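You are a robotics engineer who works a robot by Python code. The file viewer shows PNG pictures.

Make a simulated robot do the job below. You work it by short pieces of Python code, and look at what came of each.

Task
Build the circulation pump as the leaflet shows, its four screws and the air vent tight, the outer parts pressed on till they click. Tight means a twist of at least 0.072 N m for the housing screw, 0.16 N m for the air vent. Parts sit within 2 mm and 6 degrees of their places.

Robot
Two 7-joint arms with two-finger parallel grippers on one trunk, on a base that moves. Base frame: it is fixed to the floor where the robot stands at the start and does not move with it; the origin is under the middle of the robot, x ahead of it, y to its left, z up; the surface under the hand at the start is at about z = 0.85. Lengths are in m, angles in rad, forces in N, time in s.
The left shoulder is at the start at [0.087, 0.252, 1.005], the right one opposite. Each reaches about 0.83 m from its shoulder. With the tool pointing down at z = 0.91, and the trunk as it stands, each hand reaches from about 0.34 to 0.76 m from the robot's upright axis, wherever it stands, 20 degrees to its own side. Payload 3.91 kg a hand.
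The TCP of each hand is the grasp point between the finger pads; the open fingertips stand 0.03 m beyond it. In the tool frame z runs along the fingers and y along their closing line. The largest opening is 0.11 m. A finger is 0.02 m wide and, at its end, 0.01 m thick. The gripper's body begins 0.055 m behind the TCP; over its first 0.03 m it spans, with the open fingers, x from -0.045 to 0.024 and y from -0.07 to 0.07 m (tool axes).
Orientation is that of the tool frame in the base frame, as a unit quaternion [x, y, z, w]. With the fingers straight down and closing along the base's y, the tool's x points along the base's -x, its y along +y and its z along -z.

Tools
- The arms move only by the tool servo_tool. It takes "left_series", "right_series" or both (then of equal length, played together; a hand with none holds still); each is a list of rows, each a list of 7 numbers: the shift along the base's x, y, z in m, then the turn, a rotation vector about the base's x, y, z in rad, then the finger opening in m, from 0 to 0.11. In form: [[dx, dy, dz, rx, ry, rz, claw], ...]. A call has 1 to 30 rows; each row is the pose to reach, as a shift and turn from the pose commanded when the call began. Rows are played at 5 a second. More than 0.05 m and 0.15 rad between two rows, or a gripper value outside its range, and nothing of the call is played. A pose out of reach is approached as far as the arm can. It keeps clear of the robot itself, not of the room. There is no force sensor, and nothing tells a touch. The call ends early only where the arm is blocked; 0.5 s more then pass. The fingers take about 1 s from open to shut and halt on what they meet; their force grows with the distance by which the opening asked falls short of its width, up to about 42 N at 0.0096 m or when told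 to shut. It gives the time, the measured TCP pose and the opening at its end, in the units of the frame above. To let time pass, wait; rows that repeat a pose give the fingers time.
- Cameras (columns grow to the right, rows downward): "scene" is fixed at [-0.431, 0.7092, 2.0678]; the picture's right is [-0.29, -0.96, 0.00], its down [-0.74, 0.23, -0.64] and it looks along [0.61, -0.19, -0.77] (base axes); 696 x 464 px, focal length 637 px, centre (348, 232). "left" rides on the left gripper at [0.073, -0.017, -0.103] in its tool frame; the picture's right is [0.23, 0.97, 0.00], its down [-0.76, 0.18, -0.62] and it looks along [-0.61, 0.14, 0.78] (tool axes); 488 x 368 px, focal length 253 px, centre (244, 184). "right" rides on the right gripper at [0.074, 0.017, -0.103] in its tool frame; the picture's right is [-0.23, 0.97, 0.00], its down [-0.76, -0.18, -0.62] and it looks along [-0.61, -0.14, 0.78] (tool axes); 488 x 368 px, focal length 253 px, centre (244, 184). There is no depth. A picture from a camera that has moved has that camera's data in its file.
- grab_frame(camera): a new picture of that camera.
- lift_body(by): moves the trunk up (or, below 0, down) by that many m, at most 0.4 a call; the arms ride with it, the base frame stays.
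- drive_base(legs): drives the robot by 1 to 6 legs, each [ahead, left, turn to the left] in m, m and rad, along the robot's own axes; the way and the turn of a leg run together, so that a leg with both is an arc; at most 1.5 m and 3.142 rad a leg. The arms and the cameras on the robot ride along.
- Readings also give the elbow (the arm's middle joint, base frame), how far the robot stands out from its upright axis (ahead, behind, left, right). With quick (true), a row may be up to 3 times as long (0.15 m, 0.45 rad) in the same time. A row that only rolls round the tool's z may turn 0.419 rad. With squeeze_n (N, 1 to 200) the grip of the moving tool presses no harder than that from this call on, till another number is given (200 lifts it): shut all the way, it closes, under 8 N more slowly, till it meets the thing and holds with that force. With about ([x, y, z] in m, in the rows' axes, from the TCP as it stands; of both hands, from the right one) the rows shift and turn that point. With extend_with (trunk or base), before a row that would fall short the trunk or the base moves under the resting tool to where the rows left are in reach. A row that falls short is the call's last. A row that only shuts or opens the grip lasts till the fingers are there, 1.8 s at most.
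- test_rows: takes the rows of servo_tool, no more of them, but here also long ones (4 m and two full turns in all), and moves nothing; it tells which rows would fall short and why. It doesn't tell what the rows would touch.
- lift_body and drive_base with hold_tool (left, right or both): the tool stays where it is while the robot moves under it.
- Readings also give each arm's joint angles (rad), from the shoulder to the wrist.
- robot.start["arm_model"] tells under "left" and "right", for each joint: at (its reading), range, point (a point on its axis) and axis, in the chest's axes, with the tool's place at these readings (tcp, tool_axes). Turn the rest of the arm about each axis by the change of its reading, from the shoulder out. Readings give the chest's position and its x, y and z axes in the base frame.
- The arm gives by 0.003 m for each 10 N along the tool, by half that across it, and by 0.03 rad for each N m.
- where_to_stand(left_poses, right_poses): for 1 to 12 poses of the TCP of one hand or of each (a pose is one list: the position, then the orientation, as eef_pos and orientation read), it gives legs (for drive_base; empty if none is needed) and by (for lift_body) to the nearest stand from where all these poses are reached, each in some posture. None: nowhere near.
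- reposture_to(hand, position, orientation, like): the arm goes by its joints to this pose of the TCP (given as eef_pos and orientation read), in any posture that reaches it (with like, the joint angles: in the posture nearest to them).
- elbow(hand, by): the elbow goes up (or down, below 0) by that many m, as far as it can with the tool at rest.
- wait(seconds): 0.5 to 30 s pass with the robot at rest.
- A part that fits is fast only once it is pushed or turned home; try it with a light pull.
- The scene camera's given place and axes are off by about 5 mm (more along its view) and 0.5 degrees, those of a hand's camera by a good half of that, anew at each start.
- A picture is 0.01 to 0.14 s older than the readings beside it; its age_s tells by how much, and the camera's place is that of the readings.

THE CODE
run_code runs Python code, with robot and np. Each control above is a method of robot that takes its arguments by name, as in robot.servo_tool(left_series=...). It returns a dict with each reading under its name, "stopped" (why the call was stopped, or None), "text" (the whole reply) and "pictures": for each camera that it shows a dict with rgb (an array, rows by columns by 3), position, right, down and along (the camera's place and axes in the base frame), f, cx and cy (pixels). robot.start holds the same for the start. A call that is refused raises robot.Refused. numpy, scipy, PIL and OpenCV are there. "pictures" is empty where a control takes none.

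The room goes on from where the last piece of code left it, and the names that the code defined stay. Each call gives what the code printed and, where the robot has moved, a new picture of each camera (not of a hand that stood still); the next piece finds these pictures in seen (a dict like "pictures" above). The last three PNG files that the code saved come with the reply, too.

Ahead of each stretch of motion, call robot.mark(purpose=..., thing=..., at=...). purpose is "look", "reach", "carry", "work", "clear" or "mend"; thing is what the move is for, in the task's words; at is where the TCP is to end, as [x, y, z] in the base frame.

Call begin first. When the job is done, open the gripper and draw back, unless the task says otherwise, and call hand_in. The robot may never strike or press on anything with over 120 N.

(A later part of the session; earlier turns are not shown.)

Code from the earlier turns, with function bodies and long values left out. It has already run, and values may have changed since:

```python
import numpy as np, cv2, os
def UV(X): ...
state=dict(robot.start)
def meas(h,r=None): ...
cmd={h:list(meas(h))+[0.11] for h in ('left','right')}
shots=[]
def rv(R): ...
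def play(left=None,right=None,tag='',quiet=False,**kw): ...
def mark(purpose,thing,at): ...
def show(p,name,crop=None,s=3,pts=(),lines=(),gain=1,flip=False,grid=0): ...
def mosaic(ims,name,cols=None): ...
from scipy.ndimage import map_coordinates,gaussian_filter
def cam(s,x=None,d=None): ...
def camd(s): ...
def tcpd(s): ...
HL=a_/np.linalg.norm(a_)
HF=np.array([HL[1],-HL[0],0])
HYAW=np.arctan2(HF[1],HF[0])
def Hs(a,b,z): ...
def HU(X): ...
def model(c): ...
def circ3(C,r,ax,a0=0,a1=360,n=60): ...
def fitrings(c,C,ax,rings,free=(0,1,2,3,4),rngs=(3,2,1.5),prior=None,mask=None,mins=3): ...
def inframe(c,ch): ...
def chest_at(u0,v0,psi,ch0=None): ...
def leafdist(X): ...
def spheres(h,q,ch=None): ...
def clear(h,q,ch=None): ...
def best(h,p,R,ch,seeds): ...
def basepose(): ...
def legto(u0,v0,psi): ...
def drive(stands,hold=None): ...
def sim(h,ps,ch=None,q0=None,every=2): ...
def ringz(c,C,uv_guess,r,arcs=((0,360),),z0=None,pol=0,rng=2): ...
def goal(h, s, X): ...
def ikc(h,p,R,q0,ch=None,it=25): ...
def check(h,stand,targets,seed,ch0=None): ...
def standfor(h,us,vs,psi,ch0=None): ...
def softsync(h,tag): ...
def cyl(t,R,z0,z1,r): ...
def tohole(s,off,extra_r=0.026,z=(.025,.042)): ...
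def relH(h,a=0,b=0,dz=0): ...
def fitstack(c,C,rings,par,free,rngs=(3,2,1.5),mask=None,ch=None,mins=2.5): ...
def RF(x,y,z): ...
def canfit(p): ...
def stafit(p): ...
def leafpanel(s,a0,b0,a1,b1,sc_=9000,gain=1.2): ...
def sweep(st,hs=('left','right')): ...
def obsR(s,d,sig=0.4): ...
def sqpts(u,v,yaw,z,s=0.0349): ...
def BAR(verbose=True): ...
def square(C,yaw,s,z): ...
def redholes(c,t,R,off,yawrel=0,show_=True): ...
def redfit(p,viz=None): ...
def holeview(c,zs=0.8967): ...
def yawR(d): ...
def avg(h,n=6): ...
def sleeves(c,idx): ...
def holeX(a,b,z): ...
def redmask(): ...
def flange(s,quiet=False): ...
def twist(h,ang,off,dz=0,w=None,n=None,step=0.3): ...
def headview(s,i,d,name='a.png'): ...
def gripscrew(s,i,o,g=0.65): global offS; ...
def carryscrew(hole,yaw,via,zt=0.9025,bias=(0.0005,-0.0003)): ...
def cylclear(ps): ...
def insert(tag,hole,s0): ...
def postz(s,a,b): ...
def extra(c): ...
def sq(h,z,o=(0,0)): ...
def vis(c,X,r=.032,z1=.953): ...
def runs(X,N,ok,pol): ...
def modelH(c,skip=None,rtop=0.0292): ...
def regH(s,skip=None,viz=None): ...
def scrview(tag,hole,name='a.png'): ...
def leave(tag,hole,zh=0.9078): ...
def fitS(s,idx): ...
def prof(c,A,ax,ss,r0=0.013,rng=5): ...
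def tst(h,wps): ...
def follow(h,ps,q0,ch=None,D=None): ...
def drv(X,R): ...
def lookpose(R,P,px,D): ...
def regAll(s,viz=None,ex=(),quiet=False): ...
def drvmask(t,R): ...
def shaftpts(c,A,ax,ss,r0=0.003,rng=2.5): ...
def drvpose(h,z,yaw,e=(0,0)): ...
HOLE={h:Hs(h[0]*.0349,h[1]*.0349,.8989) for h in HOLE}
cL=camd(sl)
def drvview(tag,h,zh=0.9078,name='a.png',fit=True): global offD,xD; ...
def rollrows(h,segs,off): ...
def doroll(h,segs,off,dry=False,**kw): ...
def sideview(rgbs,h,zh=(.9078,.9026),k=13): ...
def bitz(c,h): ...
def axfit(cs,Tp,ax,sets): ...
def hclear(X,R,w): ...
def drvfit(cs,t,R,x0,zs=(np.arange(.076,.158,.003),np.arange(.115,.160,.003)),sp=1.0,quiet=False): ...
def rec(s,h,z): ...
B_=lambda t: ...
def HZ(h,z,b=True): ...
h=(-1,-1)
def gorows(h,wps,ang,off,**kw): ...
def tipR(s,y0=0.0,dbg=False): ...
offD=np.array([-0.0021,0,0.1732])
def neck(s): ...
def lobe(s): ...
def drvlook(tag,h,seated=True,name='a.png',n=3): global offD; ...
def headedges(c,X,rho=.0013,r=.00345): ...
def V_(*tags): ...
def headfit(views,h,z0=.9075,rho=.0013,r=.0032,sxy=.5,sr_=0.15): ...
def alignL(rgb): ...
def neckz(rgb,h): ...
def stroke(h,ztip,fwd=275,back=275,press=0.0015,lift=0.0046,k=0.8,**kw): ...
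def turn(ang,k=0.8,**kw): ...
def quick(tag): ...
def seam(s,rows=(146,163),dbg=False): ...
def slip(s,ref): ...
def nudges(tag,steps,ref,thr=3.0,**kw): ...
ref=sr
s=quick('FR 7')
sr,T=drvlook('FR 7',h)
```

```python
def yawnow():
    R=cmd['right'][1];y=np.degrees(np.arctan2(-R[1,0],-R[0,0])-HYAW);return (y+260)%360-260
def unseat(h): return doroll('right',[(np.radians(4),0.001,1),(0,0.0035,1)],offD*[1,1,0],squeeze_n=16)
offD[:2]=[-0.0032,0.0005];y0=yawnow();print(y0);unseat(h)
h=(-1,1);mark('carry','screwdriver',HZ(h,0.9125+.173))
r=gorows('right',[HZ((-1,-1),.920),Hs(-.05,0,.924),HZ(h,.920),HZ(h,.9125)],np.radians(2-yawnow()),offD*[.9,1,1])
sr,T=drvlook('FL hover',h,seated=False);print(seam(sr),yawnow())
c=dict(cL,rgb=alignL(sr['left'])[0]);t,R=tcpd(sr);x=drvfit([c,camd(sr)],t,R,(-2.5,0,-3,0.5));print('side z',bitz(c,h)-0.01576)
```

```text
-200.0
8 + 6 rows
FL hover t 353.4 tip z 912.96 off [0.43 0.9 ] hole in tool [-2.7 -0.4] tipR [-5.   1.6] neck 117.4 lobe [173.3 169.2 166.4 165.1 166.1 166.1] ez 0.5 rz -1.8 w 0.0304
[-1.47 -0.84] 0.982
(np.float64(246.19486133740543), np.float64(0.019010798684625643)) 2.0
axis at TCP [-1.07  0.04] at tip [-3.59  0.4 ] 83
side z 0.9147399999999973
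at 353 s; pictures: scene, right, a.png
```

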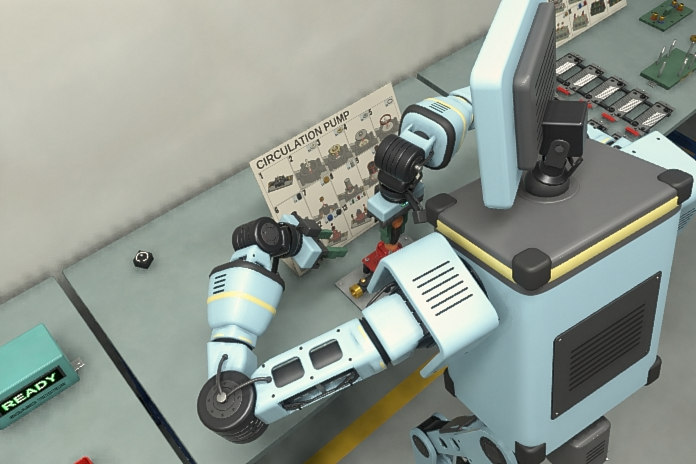

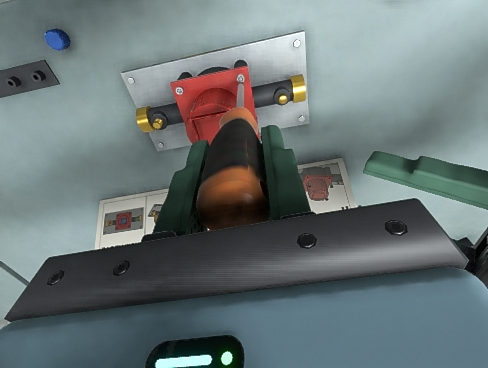

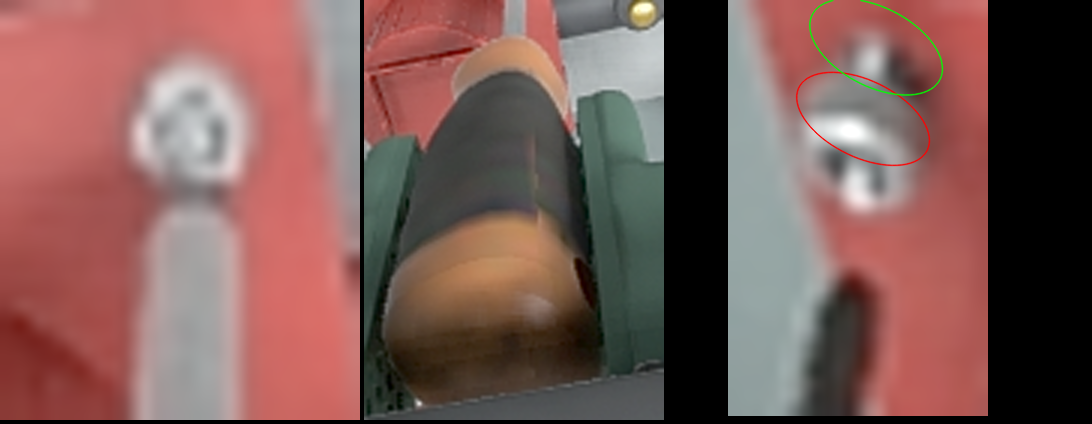

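```python
offD=np.array([-0.0039,0.0007,0.1725]);T=t+R@offD;e=HOLE[h]-T;e[2]=0;print(np.round(UV(e)*1e3,2))
X=cmd['right'][0]+e*0.8;Rc=cmd['right'][1];mark('work','housing screw',X-[0,0,.01])
d2=(X+Rc@offD)[2]-0.9025
play(right=[(X-[0,0,d2*f],Rc,0.0) for f in (.15,.45,.75,1)],quiet=True)
sr,T=drvlook('FL in',h,seated=False);c=dict(cL,rgb=alignL(sr['left'])[0]);print('side z',bitz(c,h)-0.01576)
```

```text
[-1.14 -1.11  0.  ]
FL in t 354.5 tip z 903.82 off [-0.61  0.81] hole in tool [-4.5 -0.1] tipR [-0.1  1.4] neck 117.4 lobe [173.3 169.1 166.3 165.  166.  165.9] ez 1.3 rz -1.6 w 0.0304
[-1.56 -0.83] 0.982
side z 0.9046399999999984
at 355 s; pictures: scene, right, a.png
```

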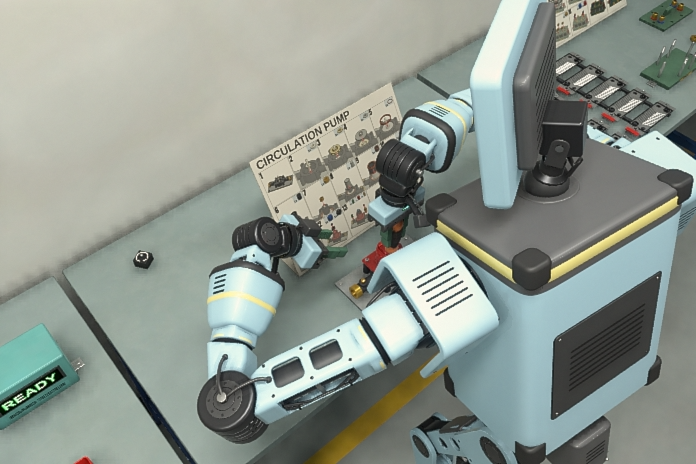

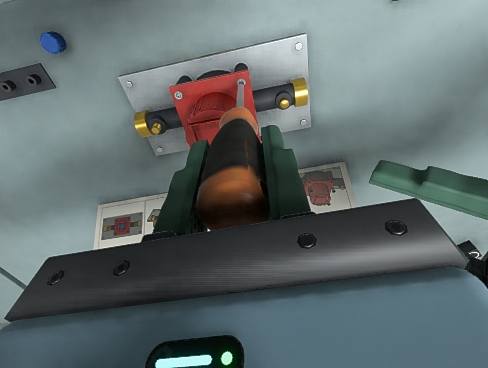

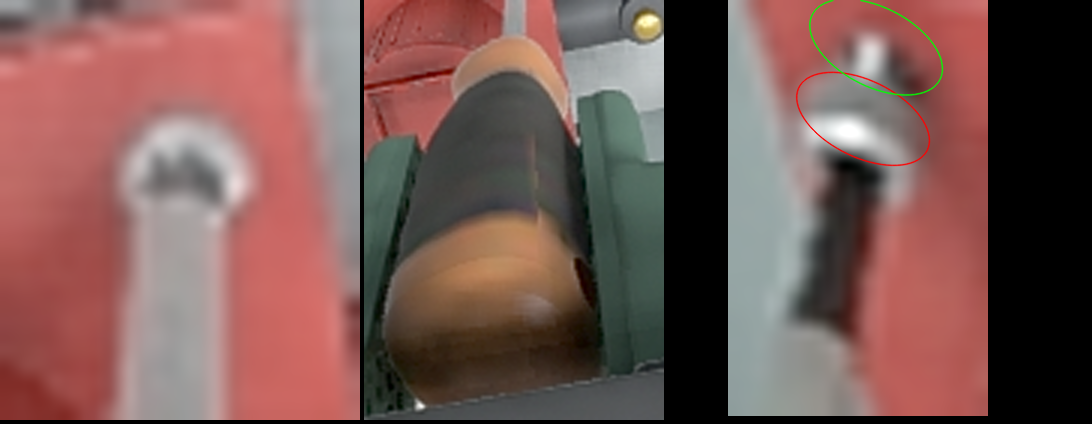

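```python
def side(sr,h): return round((bitz(dict(cL,rgb=alignL(sr['left'])[0]),h)-0.01576)*1e3,2)
ref=sr;r=turn(222,k=0.7);sr,T=drvlook('FL 1',h);zt=0.9034;print('side',side(sr,h),'slip',round(slip(sr,ref),1))
for k in range(2,6):
    if abs(T[2]-zt)>0.0012 or abs(slip(sr,ref))>3: print('check');break
    ref=sr;r=stroke(h,zt,k=0.7);sr,T=drvlook('FL %d'%k,h);zt-=0.0006;print('side',side(sr,h),'slip',round(slip(sr,ref),1))
```

```text
FL 1 t 357.0 tip z 903.06 off [-0.99 -0.07] hole in tool [-3.2  0. ] tipR [-4.6  1.4] neck 117.6 lobe [173.9 169.9 166.8 165.5 166.3 166.8] ez 1.1 rz -0.3 w 0.0306
[-1.59 -1.04] 0.981
side 904.34 slip -0.5
FL 2 t 363.0 tip z 902.32 off [-0.28 -0.18] hole in tool [-3.5  0.1] tipR [-0.6  1.2] neck 117.8 lobe [173.9 169.8 166.8 165.5 166.2 167.2] ez 1.0 rz -9.9 w 0.0303
[-1.75 -0.9 ] 0.98
side 903.54 slip -1.2
FL 3 t 369.1 tip z 901.71 off [-0.77  0.03] hole in tool [-3.  -0.2] tipR [-4.1  0.9] neck 117.6 lobe [174.1 170.1 167.1 165.7 166.4 166.2] ez 1.0 rz -0.8 w 0.0299
[-1.79 -0.96] 0.983
side 902.74 slip -0.9
FL 4 t 375.1 tip z 901.24 off [-0.5   0.76] hole in tool [-2.5  0.4] tipR [0.9 1.6] neck 117.4 lobe [174.1 170.3 167.5 166.1 166.8 167.1] ez 1.1 rz -8.2 w 0.0298
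[-1.86 -0.81] 0.983
side 902.44 slip -0.2
FL 5 t 381.1 tip z 900.61 off [-0.34  0.38] hole in tool [-2.5  0.3] tipR [0.8 1.3] neck 117.4 lobe [174.2 170.3 167.4 165.9 166.5 167. ] ez 1.1 rz -8.0 w 0.0297
[-1.74 -0.89] 0.981
side 901.74 slip -0.5
at 381 s; pictures: scene, right, a.png
```

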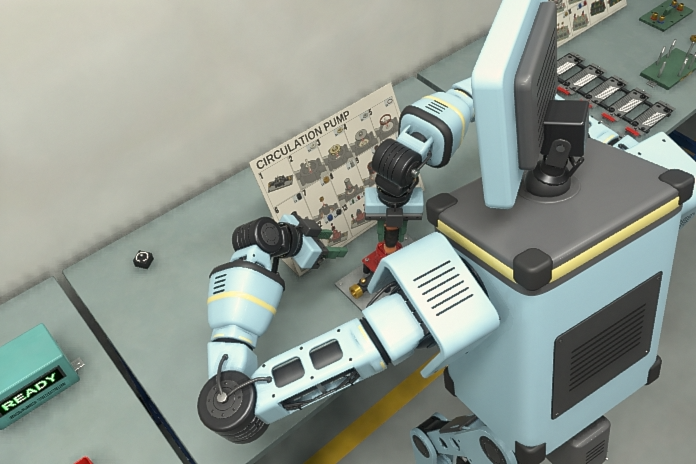

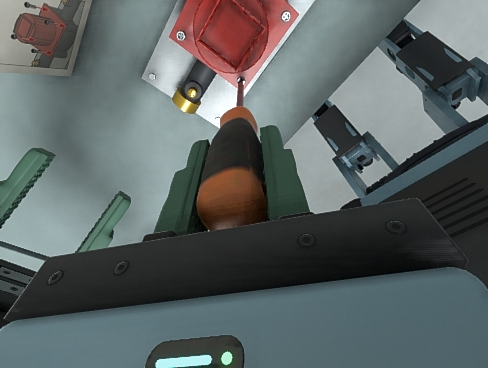

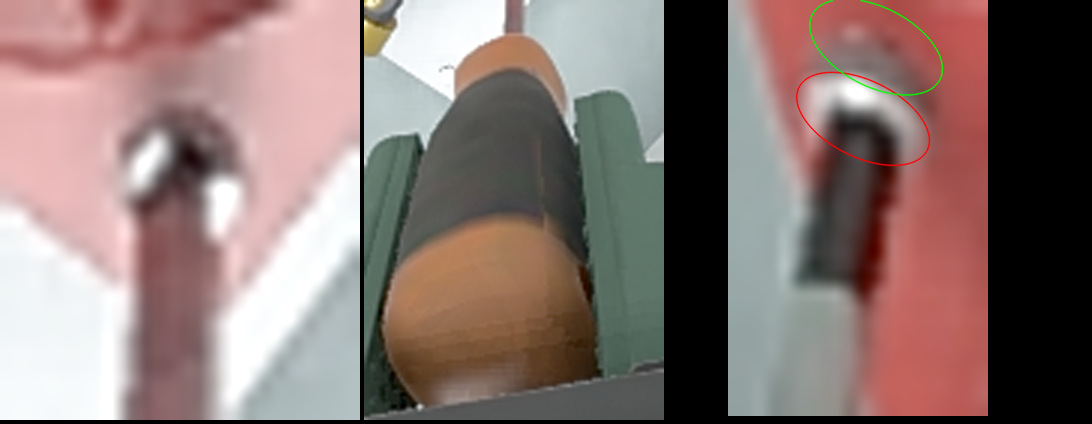

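```python
ref=sr;r=stroke(h,0.9007,k=0.75,squeeze_n=12);sr,T=drvlook('FL 6',h);print('side',side(sr,h),'slip',round(slip(sr,ref),1))
if abs(slip(sr,ref))<3:
    ref=sr;r=stroke(h,0.9001,fwd=65,k=0.8,squeeze_n=9);s=quick('FL 7');print(slip(s,ref),state['right_width'],rv(meas('right')[1]@cmd['right'][1].T)[2])
    if abs(slip(s,ref))<3: print(nudges('FL 7',[45,35,30,25,25,25,25],ref,thr=2.0))
    sr,T=drvlook('FL 7',h);print('side',side(sr,h))
```

```text
FL 6 t 387.1 tip z 899.83 off [-0.19 -0.04] hole in tool [-2.7  0.1] tipR [-0.9  1.3] neck 117.6 lobe [174.  170.3 167.4 165.9 166.4 166.4] ez 1.2 rz -2.3 w 0.0294
[-1.73 -0.8 ] 0.98
side 900.94 slip -0.7
-0.8781935166011449 0.0294 -0.0004301517616069059
   45 slip -0.6 q 0.02 neck 117.3 lobe [174.2 166. ] w 0.0294 rz -7.0
   80 slip -1.1 q 0.019 neck 117.3 lobe [174.  165.8] w 0.0294 rz -10.5
   110 slip -1.2 q 0.016 neck 117.4 lobe [174.1 165.9] w 0.0294 rz -8.4
   135 slip -1.0 q 0.017 neck 117.4 lobe [174.1 166.1] w 0.0294 rz -3.4
   160 slip -1.0 q 0.016 neck 117.4 lobe [174.2 166.1] w 0.0294 rz 4.5
   185 slip 1.9 q 0.015 neck 117.3 lobe [173.9 165.7] w 0.0303 rz 6.4
   210 slip 15.2 q 0.013 neck 116.2 lobe [172.7 164.5] w 0.0326 rz -0.6
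(210, np.float64(15.24531760038423))
FL 7 t 397.2 tip z 898.73 off [-0.87  0.05] hole in tool [-2.  -0.3] tipR [1.  0.5] neck 116.3 lobe [172.7 167.7 165.1 164.5 163.  171.1] ez 0.8 rz -0.1 w 0.0326
[-1.81 -0.82] 0.979
side 900.74
at 397 s; pictures: scene, a.png
```

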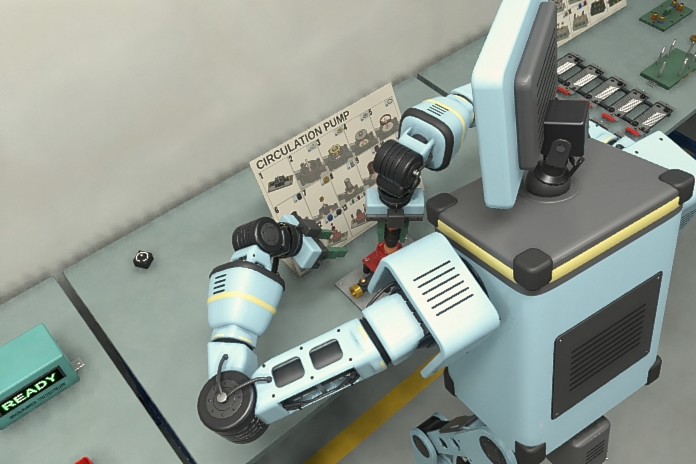

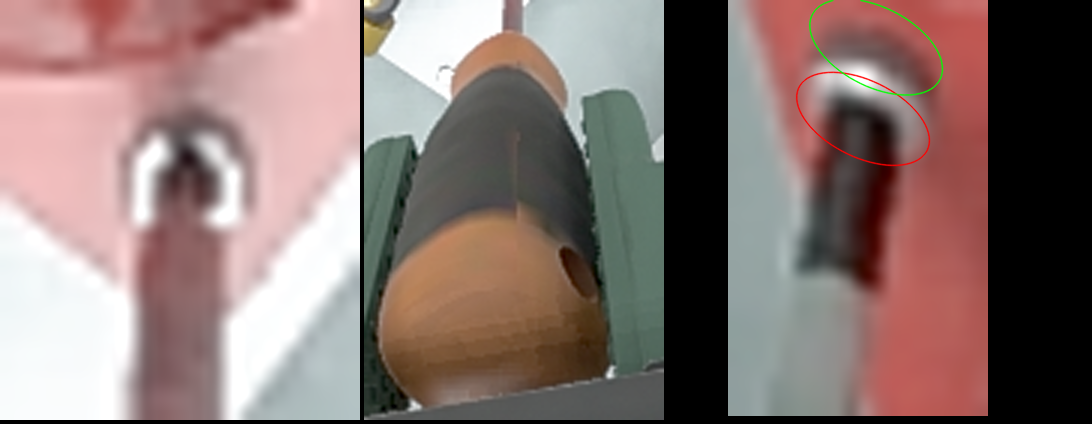

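```python
print(seam(sr),yawnow());offD[:2]=[-0.0020,0.0];unseat(h)
h=(1,-1);mark('carry','screwdriver',HZ(h,0.9125+.173))
r=gorows('right',[HZ((-1,1),.968)-HF*.002+HL*.002,HZ(h,.968)+HF*.002-HL*.002,HZ(h,.9125)],np.radians(66.5-yawnow()),offD*[.9,1,1])
sr,T=drvlook('BR hover',h,seated=False);print(seam(sr),yawnow())
c=dict(cL,rgb=alignL(sr['left'])[0]);t,R=tcpd(sr);x=drvfit([c,camd(sr)],t,R,(-1,0,-2,0.0));print('side z',bitz(c,h)-0.01576)
```

```text
(np.float64(240.04517261557277), np.float64(0.013853768205973407)) -220.0
13 + 8 rows
BR hover t 403.0 tip z 911.65 off [-0.23 -0.31] hole in tool [-2.4 -0.1] tipR [-3.3  0.7] neck 116.0 lobe [172.6 167.7 164.8 164.4 163.2 170.4] ez -0.8 rz -1.6 w 0.0323
[-1.17 -0.74] 0.993
(np.float64(240.12195543783187), np.float64(0.014603399178456818)) 66.5
axis at TCP [-1.2   0.01] at tip [-3.74 -0.63] 85
side z 0.8948399999999995
at 403 s; pictures: scene, right, a.png
```

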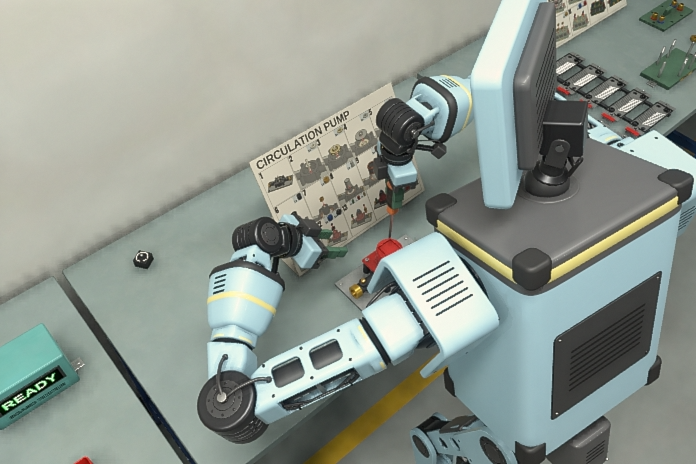

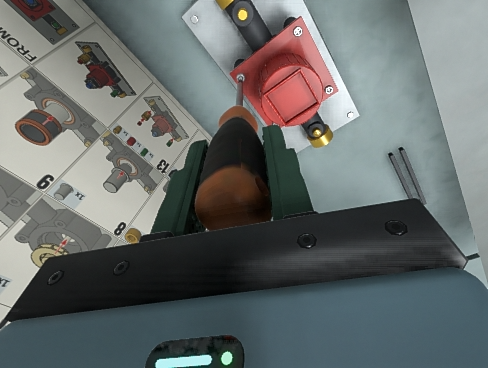

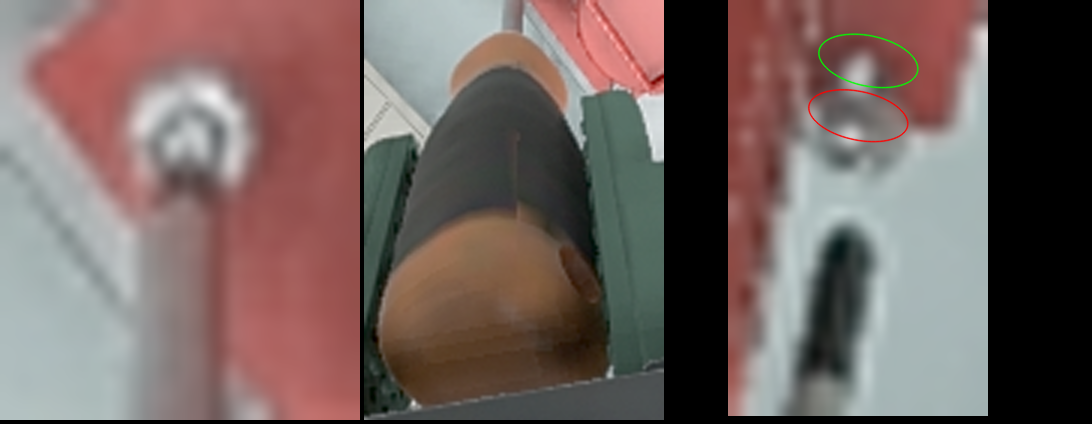

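```python
offD=np.array([-0.0028,0.0,0.1722]);T=t+R@offD;e=HOLE[h]-T;e[2]=0;print(np.round(UV(e)*1e3,2))
X=cmd['right'][0]+e*0.6;Rc=cmd['right'][1];mark('work','housing screw',X-[0,0,.01])
d2=(X+Rc@offD)[2]-0.9024
play(right=[(X-[0,0,d2*f],Rc,0.0) for f in (.15,.45,.75,1)],quiet=True)
sr,T=drvlook('BR in',h,seated=False)
if T[2]<0.9055 and np.linalg.norm((T-HOLE[h])[:2])<0.0018:
    ref=sr;r=turn(272,k=0.75);sr,T=drvlook('BR 1',h);zt=0.9032;print('slip',round(slip(sr,ref),1))
    for k in range(2,6):
        if abs(T[2]-zt)>0.0012 or abs(slip(sr,ref))>3: print('check');break
        ref=sr;r=stroke(h,zt,k=0.75);sr,T=drvlook('BR %d'%k,h);zt-=0.0006;print('slip',round(slip(sr,ref),1))
mosaic(sideview([s_['left'] for s_ in shots if s_['tag'].startswith('BR') and 'left' in s_],h,k=11),'b.png',7)
```

```text
[-0.1  -0.42  0.  ]
BR in t 404.0 tip z 903.24 off [-0.72 -0.31] hole in tool [-3.4 -0.5] tipR [ 1.4 -0.3] neck 116.0 lobe [172.3 167.5 164.9 164.3 163.3 170.1] ez 0.8 rz -4.8 w 0.0323
[-1.23 -0.77] 0.992
BR 1 t 406.7 tip z 903.07 off [ 0.02 -0.9 ] hole in tool [-3.2 -0.8] tipR [0.4 0.5] neck 116.4 lobe [172.3 167.5 164.8 164.3 162.7 170.8] ez 1.3 rz 3.7 w 0.0324
[-1.3 -0.8] 0.993
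slip -0.3
BR 2 t 412.8 tip z 901.3 off [-0.08 -0.37] hole in tool [-3.  -0.7] tipR [0.4 0.8] neck 116.2 lobe [172.3 167.5 164.8 164.4 163.1 170.4] ez 0.2 rz 0.8 w 0.0324
[-1.31 -0.9 ] 0.995
slip -0.0
check
[-1.17 -0.74] 0.993
[-1.23 -0.77] 0.992
[-1.3 -0.8] 0.993
[-1.31 -0.9 ] 0.995
at 413 s; pictures: scene, right, a.png, b.png
```

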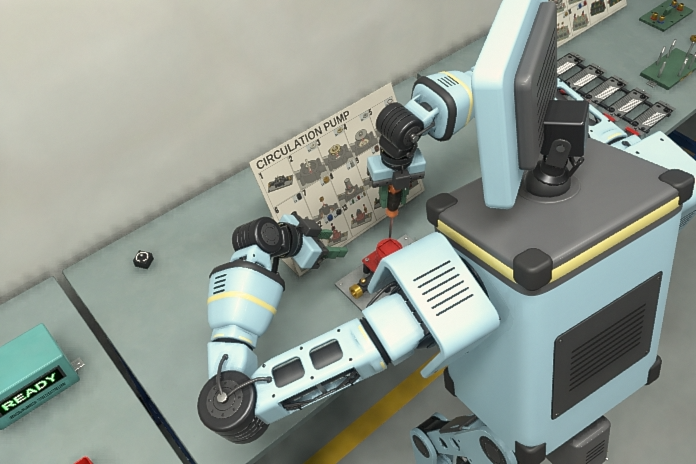

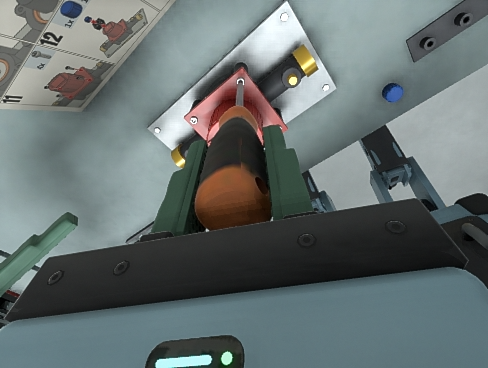

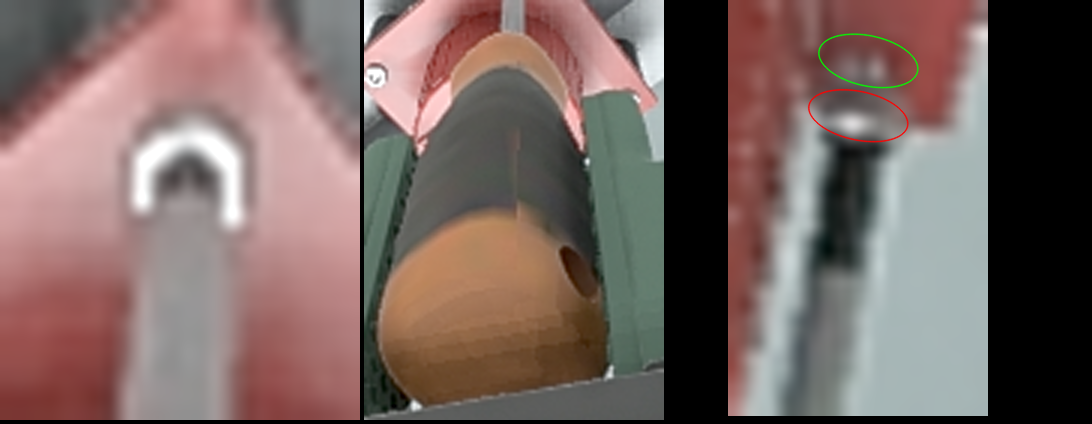

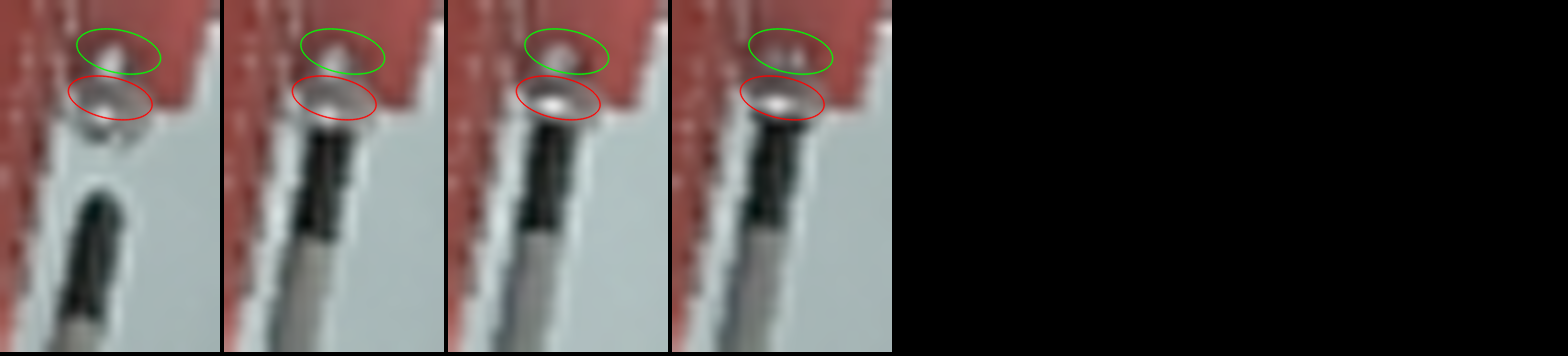

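```python
zt=0.9019
for k in range(3,7):
    ref=sr;r=stroke(h,zt,k=0.75,squeeze_n=16 if k<6 else 11);sr,T=drvlook('BR %d'%k,h);zt-=0.0006;print('slip',round(slip(sr,ref),1))
    if abs(T[2]-zt)>0.0015 or abs(slip(sr,ref))>3: print('check');break
mosaic(sideview([s_['left'] for s_ in shots if s_['tag'].startswith('BR') and 'left' in s_][1:],h,k=9),'b.png',7)
```

```text
BR 3 t 418.9 tip z 901.74 off [ 0.36 -0.47] hole in tool [-3.5 -0.7] tipR [0.3 0.6] neck 116.4 lobe [172.2 167.3 164.6 164.1 162.8 171. ] ez 2.0 rz -3.0 w 0.0324
[-1.64 -0.54] 0.995
slip -0.4
BR 4 t 424.9 tip z 902.37 off [ 0.44 -0.67] hole in tool [-3.9 -1. ] tipR [-2.6  0.6] neck 116.3 lobe [171.  167.4 164.5 163.1 163.8 165.1] ez 3.2 rz -0.0 w 0.029
[-1.68 -0.9 ] 0.994
slip -15.7
check
[-1.23 -0.77] 0.992
[-1.3 -0.8] 0.993
[-1.31 -0.9 ] 0.995
[-1.64 -0.54] 0.995
[-1.68 -0.9 ] 0.994
at 425 s; pictures: scene, right, a.png, b.png
```

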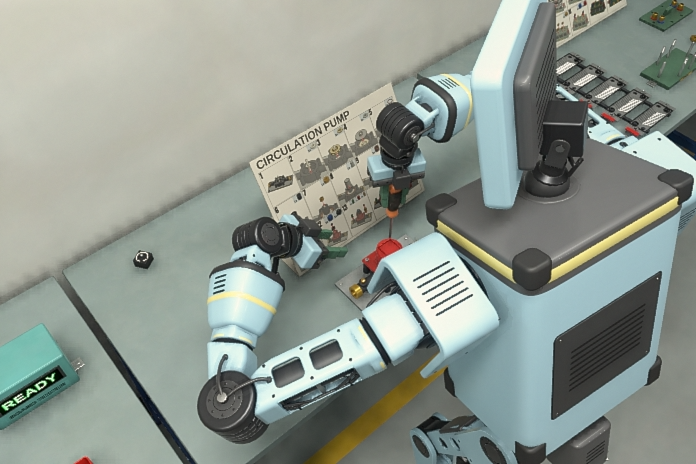

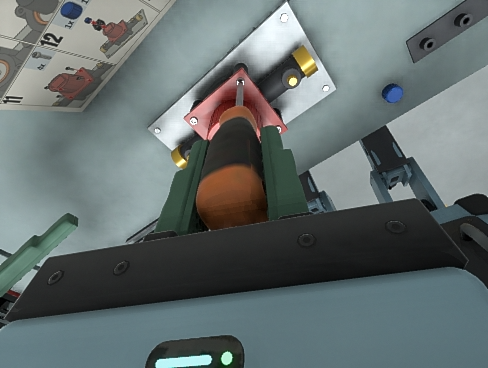

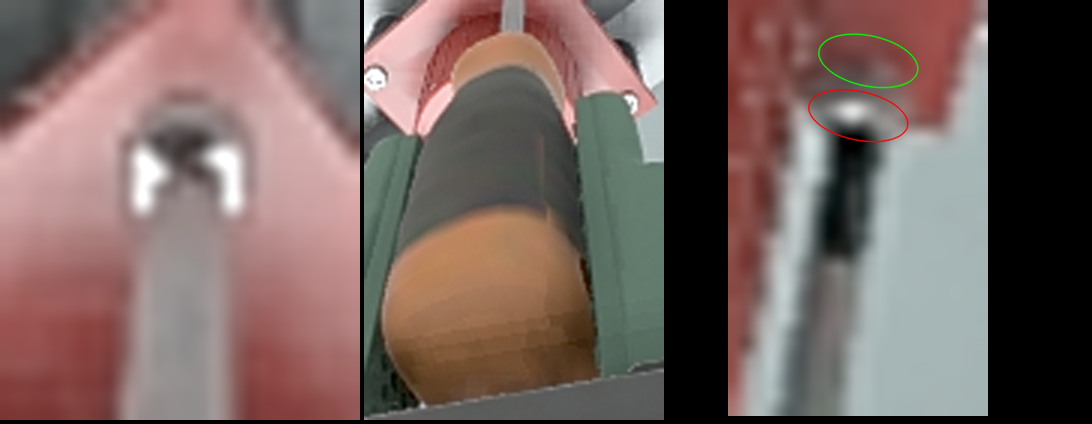

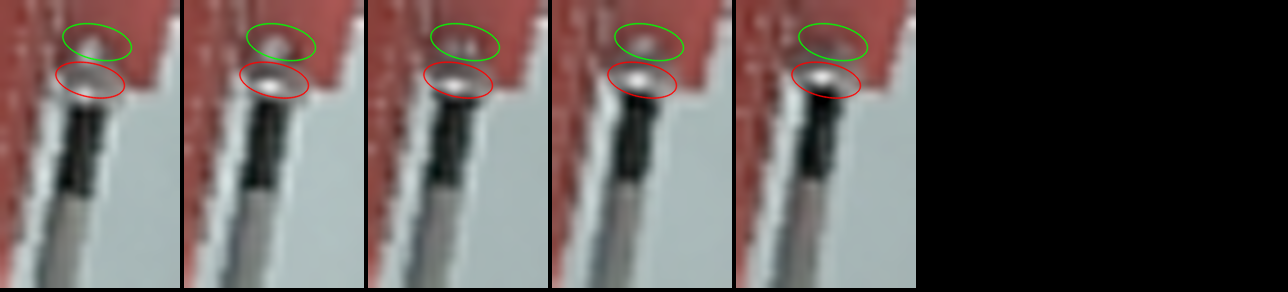

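```python
offD[2]=0.1734;zt=0.9010
for k in range(5,7):
    ref=sr;r=stroke(h,zt,k=0.75,squeeze_n=16 if k<6 else 11);sr,T=drvlook('BR %d'%k,h);zt-=0.0006;print('slip',round(slip(sr,ref),1))
    if abs(T[2]-zt)>0.0015 or abs(slip(sr,ref))>3: print('check');break
mosaic(sideview([s_['left'] for s_ in shots if s_['tag'].startswith('BR') and 'left' in s_][1:],h,k=9),'b.png',7)
```

```text
BR 5 t 430.8 tip z 900.44 off [ 0.28 -0.16] hole in tool [-3.8 -0.8] tipR [-3.   0.6] neck 116.3 lobe [171.  167.6 164.5 163.2 163.8 164.8] ez 1.6 rz -2.0 w 0.029
[-1.37 -0.81] 0.994
slip -0.4
BR 6 t 436.8 tip z 901.3 off [ 0.33 -1.29] hole in tool [-4.5 -1.8] tipR [-0.2  2. ] neck 117.0 lobe [170.3 166.8 164.  162.9 163.5 164. ] ez 3.0 rz 5.7 w 0.029
[-1.68 -0.8 ] 0.993
slip 0.6
check
[-1.23 -0.77] 0.992
[-1.3 -0.8] 0.993
[-1.31 -0.9 ] 0.995
[-1.64 -0.54] 0.995
[-1.68 -0.9 ] 0.994
[-1.37 -0.81] 0.994
[-1.68 -0.8 ] 0.993
at 437 s; pictures: scene, a.png, b.png
```

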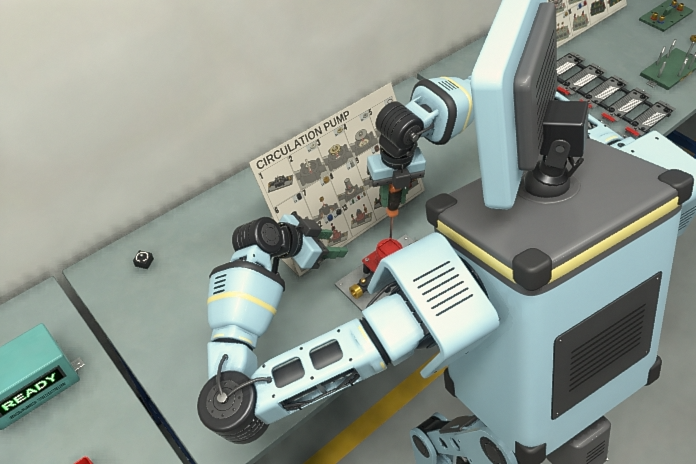

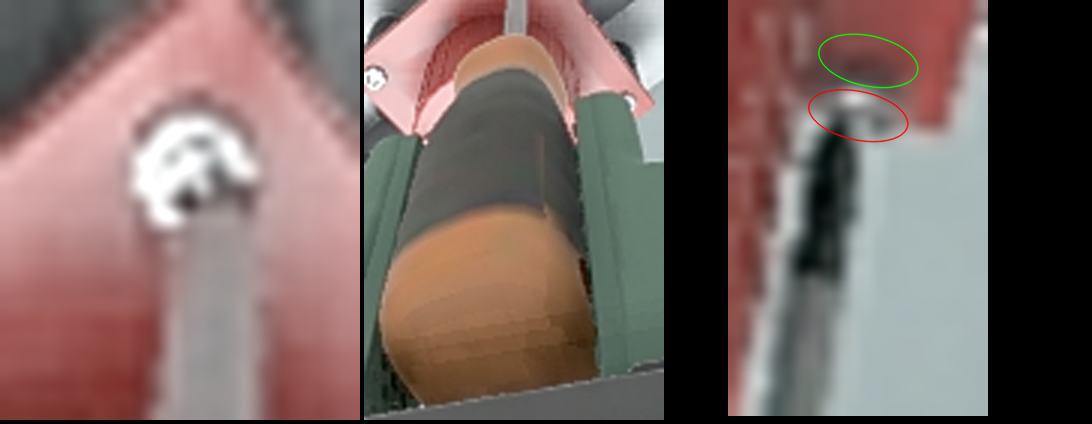

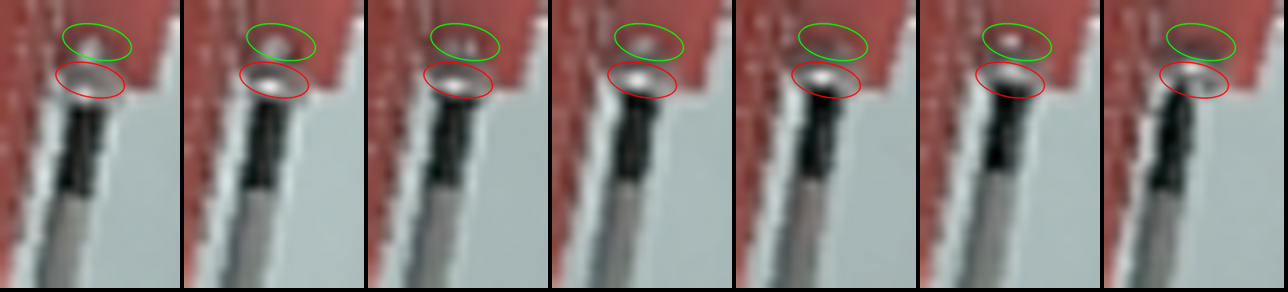

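```python
mark('mend','housing screw',cmd['right'][0]+[0,0,.008])
offD[:2]=[-0.0040,0.0008];p,R_,_=cmd['right'];Tc=p+R_@offD;d=HZ(h,0.9075)-Tc;print(np.round(UV(d)*1e3,2))
r=doroll('right',[(0,[0,0,d[2]],2),(np.radians(275),[d[0],d[1],0],12)],offD*[.9,1,0],squeeze_n=16)
sr,T=drvlook('BR hover2',h,seated=False);print(seam(sr),yawnow())
c=dict(cL,rgb=alignL(sr['left'])[0]);t,R=tcpd(sr);x=drvfit([c,camd(sr)],t,R,(-1,0,-4,1.0),zs=(np.arange(.076,.165,.003),np.arange(.115,.160,.003)),sp=2)
T2=t+R@np.r_[x[2:4]*1e-3,offD[2]];print('stereo tip off',np.round((HU(T2)-HU(HOLE[h]))[:2]*1e3,2))
mosaic([rec(sr,h,.9032),rec(B_('BR 6'),h,.9032),rec(B_('BR hover'),h,.9062)],'b.png')
```

```text
[1.84 0.83 9.21]
BR hover2 t 440.1 tip z 907.63 off [-0.53 -0.94] hole in tool [-5.1  0.6] tipR [1.9 1.5] neck 116.8 lobe [170.  166.6 163.8 162.8 163.4 164.5] ez 0.1 rz -3.9 w 0.029
[-1.17 -0.75] 0.992
(np.float64(249.09251096902534), np.float64(0.014721450995832523)) 69.49999999999994
axis at TCP [-1.18 -0.04] at tip [-6.7   0.11] 88
stereo tip off [1.07 1.34]
at 440 s; pictures: scene, right, a.png, b.png
```

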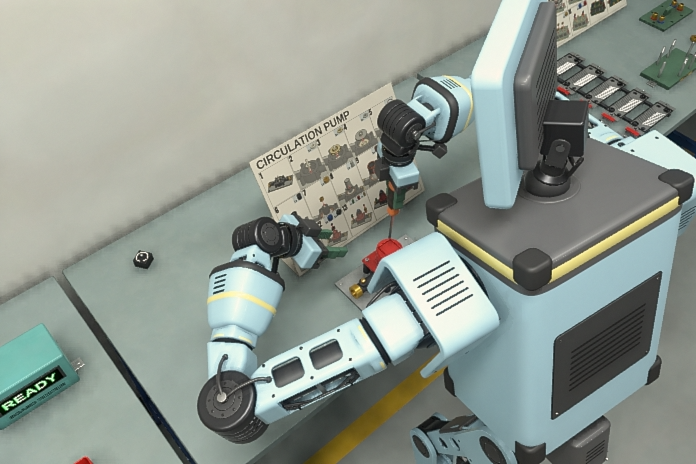

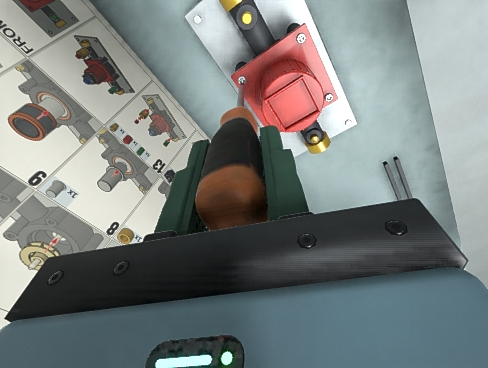

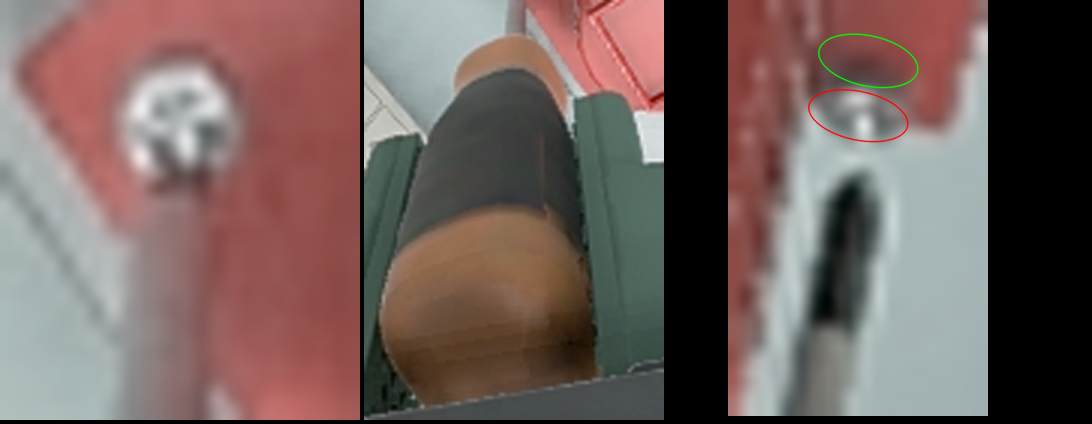

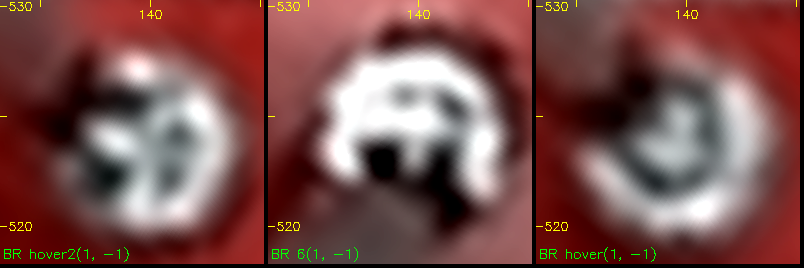

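```python
offD[:2]=[-0.0053,0.0006];X=cmd['right'][0];Rc=cmd['right'][1];mark('work','housing screw',X-[0,0,.008]);d2=(X+Rc@offD)[2]-0.8990
play(right=[(X-[0,0,d2*f],Rc,0.0) for f in (.3,.7,1)],quiet=True)
sr,T=drvlook('BR in2',h,seated=False,name='b.png')
def turn(ang,k=0.85,**kw): return doroll('right',[(-np.radians(ang),-0.0008*ang/360,int(np.ceil(np.radians(ang)/0.3)))],offD*[k,1,0],**kw)
if T[2]<0.9022:
    ref=sr;print(nudges('BR 7',[60,45,45,45,40,40],ref,thr=2.0,squeeze_n=12));sr,T=drvlook('BR 7',h)
```

```text
BR in2 t 441.0 tip z 900.3 off [-0.7  -0.63] hole in tool [-6.1  0.2] tipR [-2.   1.8] neck 116.7 lobe [170.  166.6 163.9 162.8 163.5 164.3] ez 1.3 rz -3.9 w 0.029
[-1.34 -0.57] 0.991
   60 slip -0.6 q 0.018 neck 116.8 lobe [170.  162.8] w 0.029 rz -3.8
   105 slip -0.3 q 0.017 neck 117.1 lobe [170.1 162.5] w 0.029 rz -0.4
   150 slip -0.9 q 0.015 neck 117.2 lobe [170.1 162.3] w 0.029 rz -1.4
   195 slip -0.5 q 0.013 neck 117.5 lobe [169.8 162. ] w 0.029 rz -3.3
   235 slip -0.7 q 0.012 neck 117.5 lobe [169.5 162.2] w 0.029 rz -0.7
   275 slip -0.8 q 0.013 neck 117.1 lobe [170.1 162.4] w 0.029 rz -2.5
(275, None)
BR 7 t 446.9 tip z 899.06 off [ 0.79 -0.87] hole in tool [-6.4  0.1] tipR [-4.   2.9] neck 117.1 lobe [170.  166.5 163.7 162.4 163.2 164.4] ez 0.7 rz -0.2 w 0.029
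[-1.26 -0.82] 0.995
at 447 s; pictures: scene, right, b.png, a.png
```

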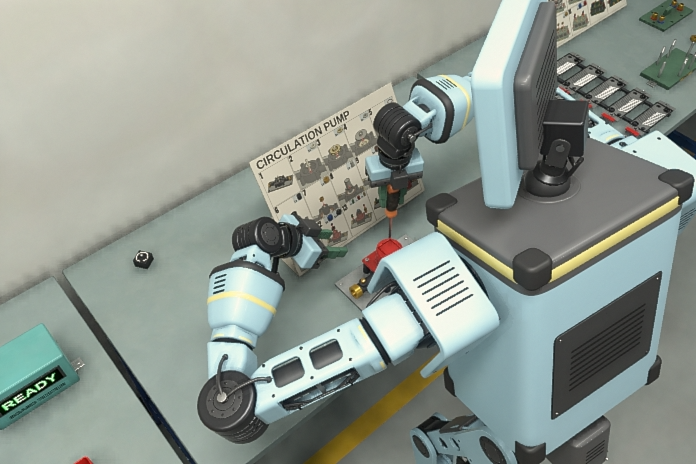

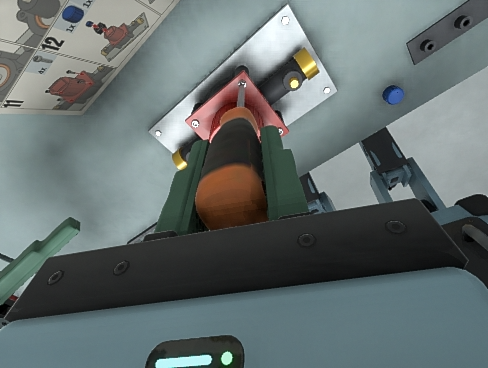

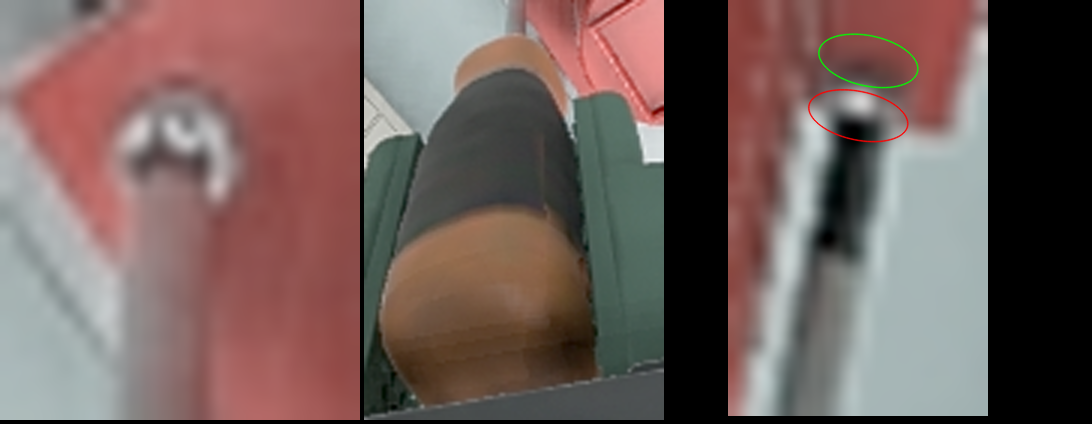

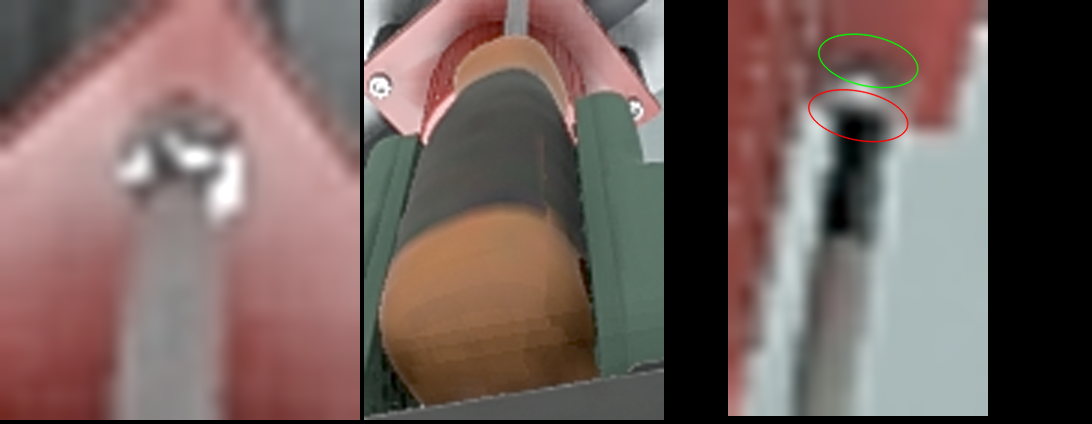

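```python
offD[:2]=[-0.0062,0.0007];p,R_,_=cmd['right'];Tc=p+R_@offD;d=HZ(h,0.9052)-Tc;print(np.round(UV(d)*1e3,2))
for n in (12,16,20):
    try: r=doroll('right',[(0,d,2),(np.radians(275),0,n)],offD*[1,1,0],squeeze_n=14);print(n);break
    except robot.Refused as e: print(e)
sr,T=drvlook('BR hover3',h,seated=False,name='b.png')
```

```text
[ 0.69 -1.25  6.81]
row 3 steps farther than a row can; nothing moved
16
BR hover3 t 451.0 tip z 904.46 off [-1.23 -1.24] hole in tool [-7.8 -0. ] tipR [-1.9  0.9] neck 117.0 lobe [169.8 166.3 163.6 162.4 163.2 164.8] ez -0.7 rz -2.8 w 0.029
[-1.19 -0.73] 0.992
at 451 s; pictures: scene, right, b.png
```

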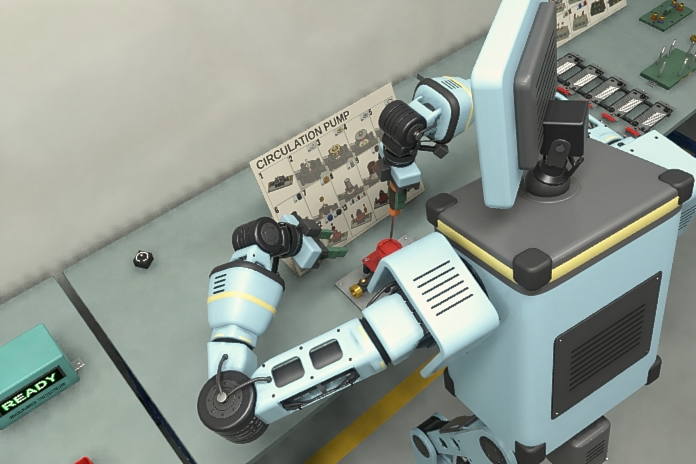

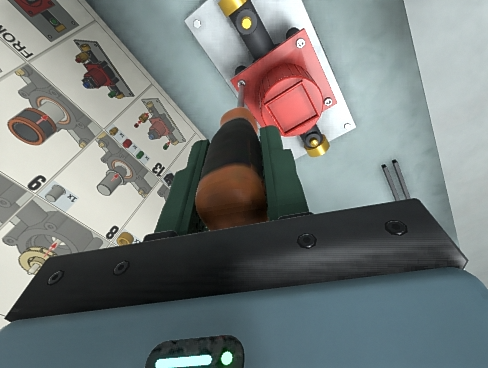

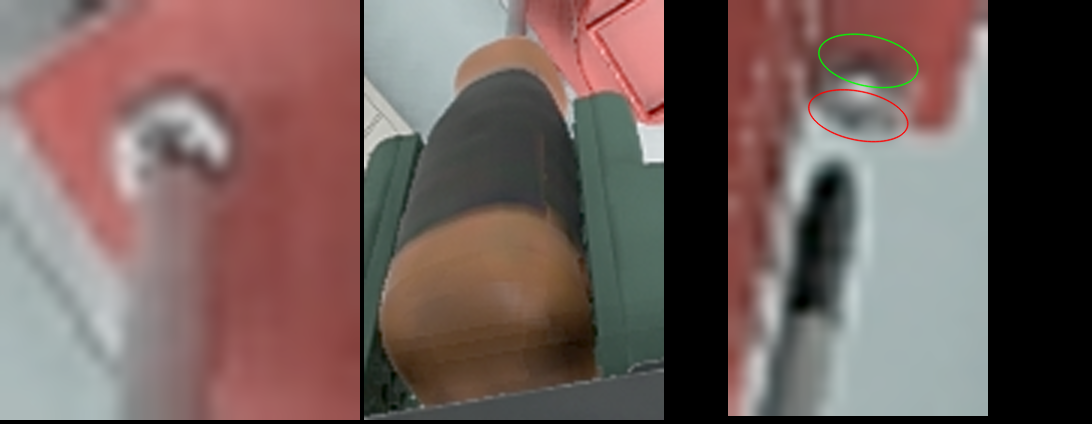

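```python
X=relH('right',0.0013,0.0008,0);Rc=cmd['right'][1];d2=(X+Rc@offD)[2]-0.8982
play(right=[(X-[0,0,d2*f],Rc,0.0) for f in (.1,.4,.75,1)],quiet=True)
sr,T=drvlook('BR in3',h,seated=False,name='b.png')
if T[2]<0.9015:
    ref=sr;print(nudges('BR 8',[55,40,30,25,25,20,20,20,20,20],ref,thr=2.0,squeeze_n=10));sr,T=drvlook('BR 8',h)
```

```text
BR in3 t 452.1 tip z 898.09 off [ 0.36 -0.42] hole in tool [-6.5  1.2] tipR [-5.1  1. ] neck 117.0 lobe [169.9 166.4 163.6 162.3 163.1 163.7] ez -0.1 rz -3.4 w 0.029
[-1.24 -0.71] 0.992
   55 slip -0.0 q 0.018 neck 116.9 lobe [170.  162.4] w 0.0292 rz 5.7
   95 slip 17.6 q 0.019 neck 116.7 lobe [168.5 161.2] w 0.0325 rz -8.5
(95, np.float64(17.607677076592733))
BR 8 t 454.7 tip z 899.14 off [0.15 0.72] hole in tool [-6.4 -0. ] tipR [-3.1  2.3] neck 116.8 lobe [168.4 163.7 161.2 161.2 159.9 167.6] ez 1.2 rz -7.3 w 0.0325
[-1.19 -0.73] 0.992
at 455 s; pictures: scene, right, b.png, a.png
```

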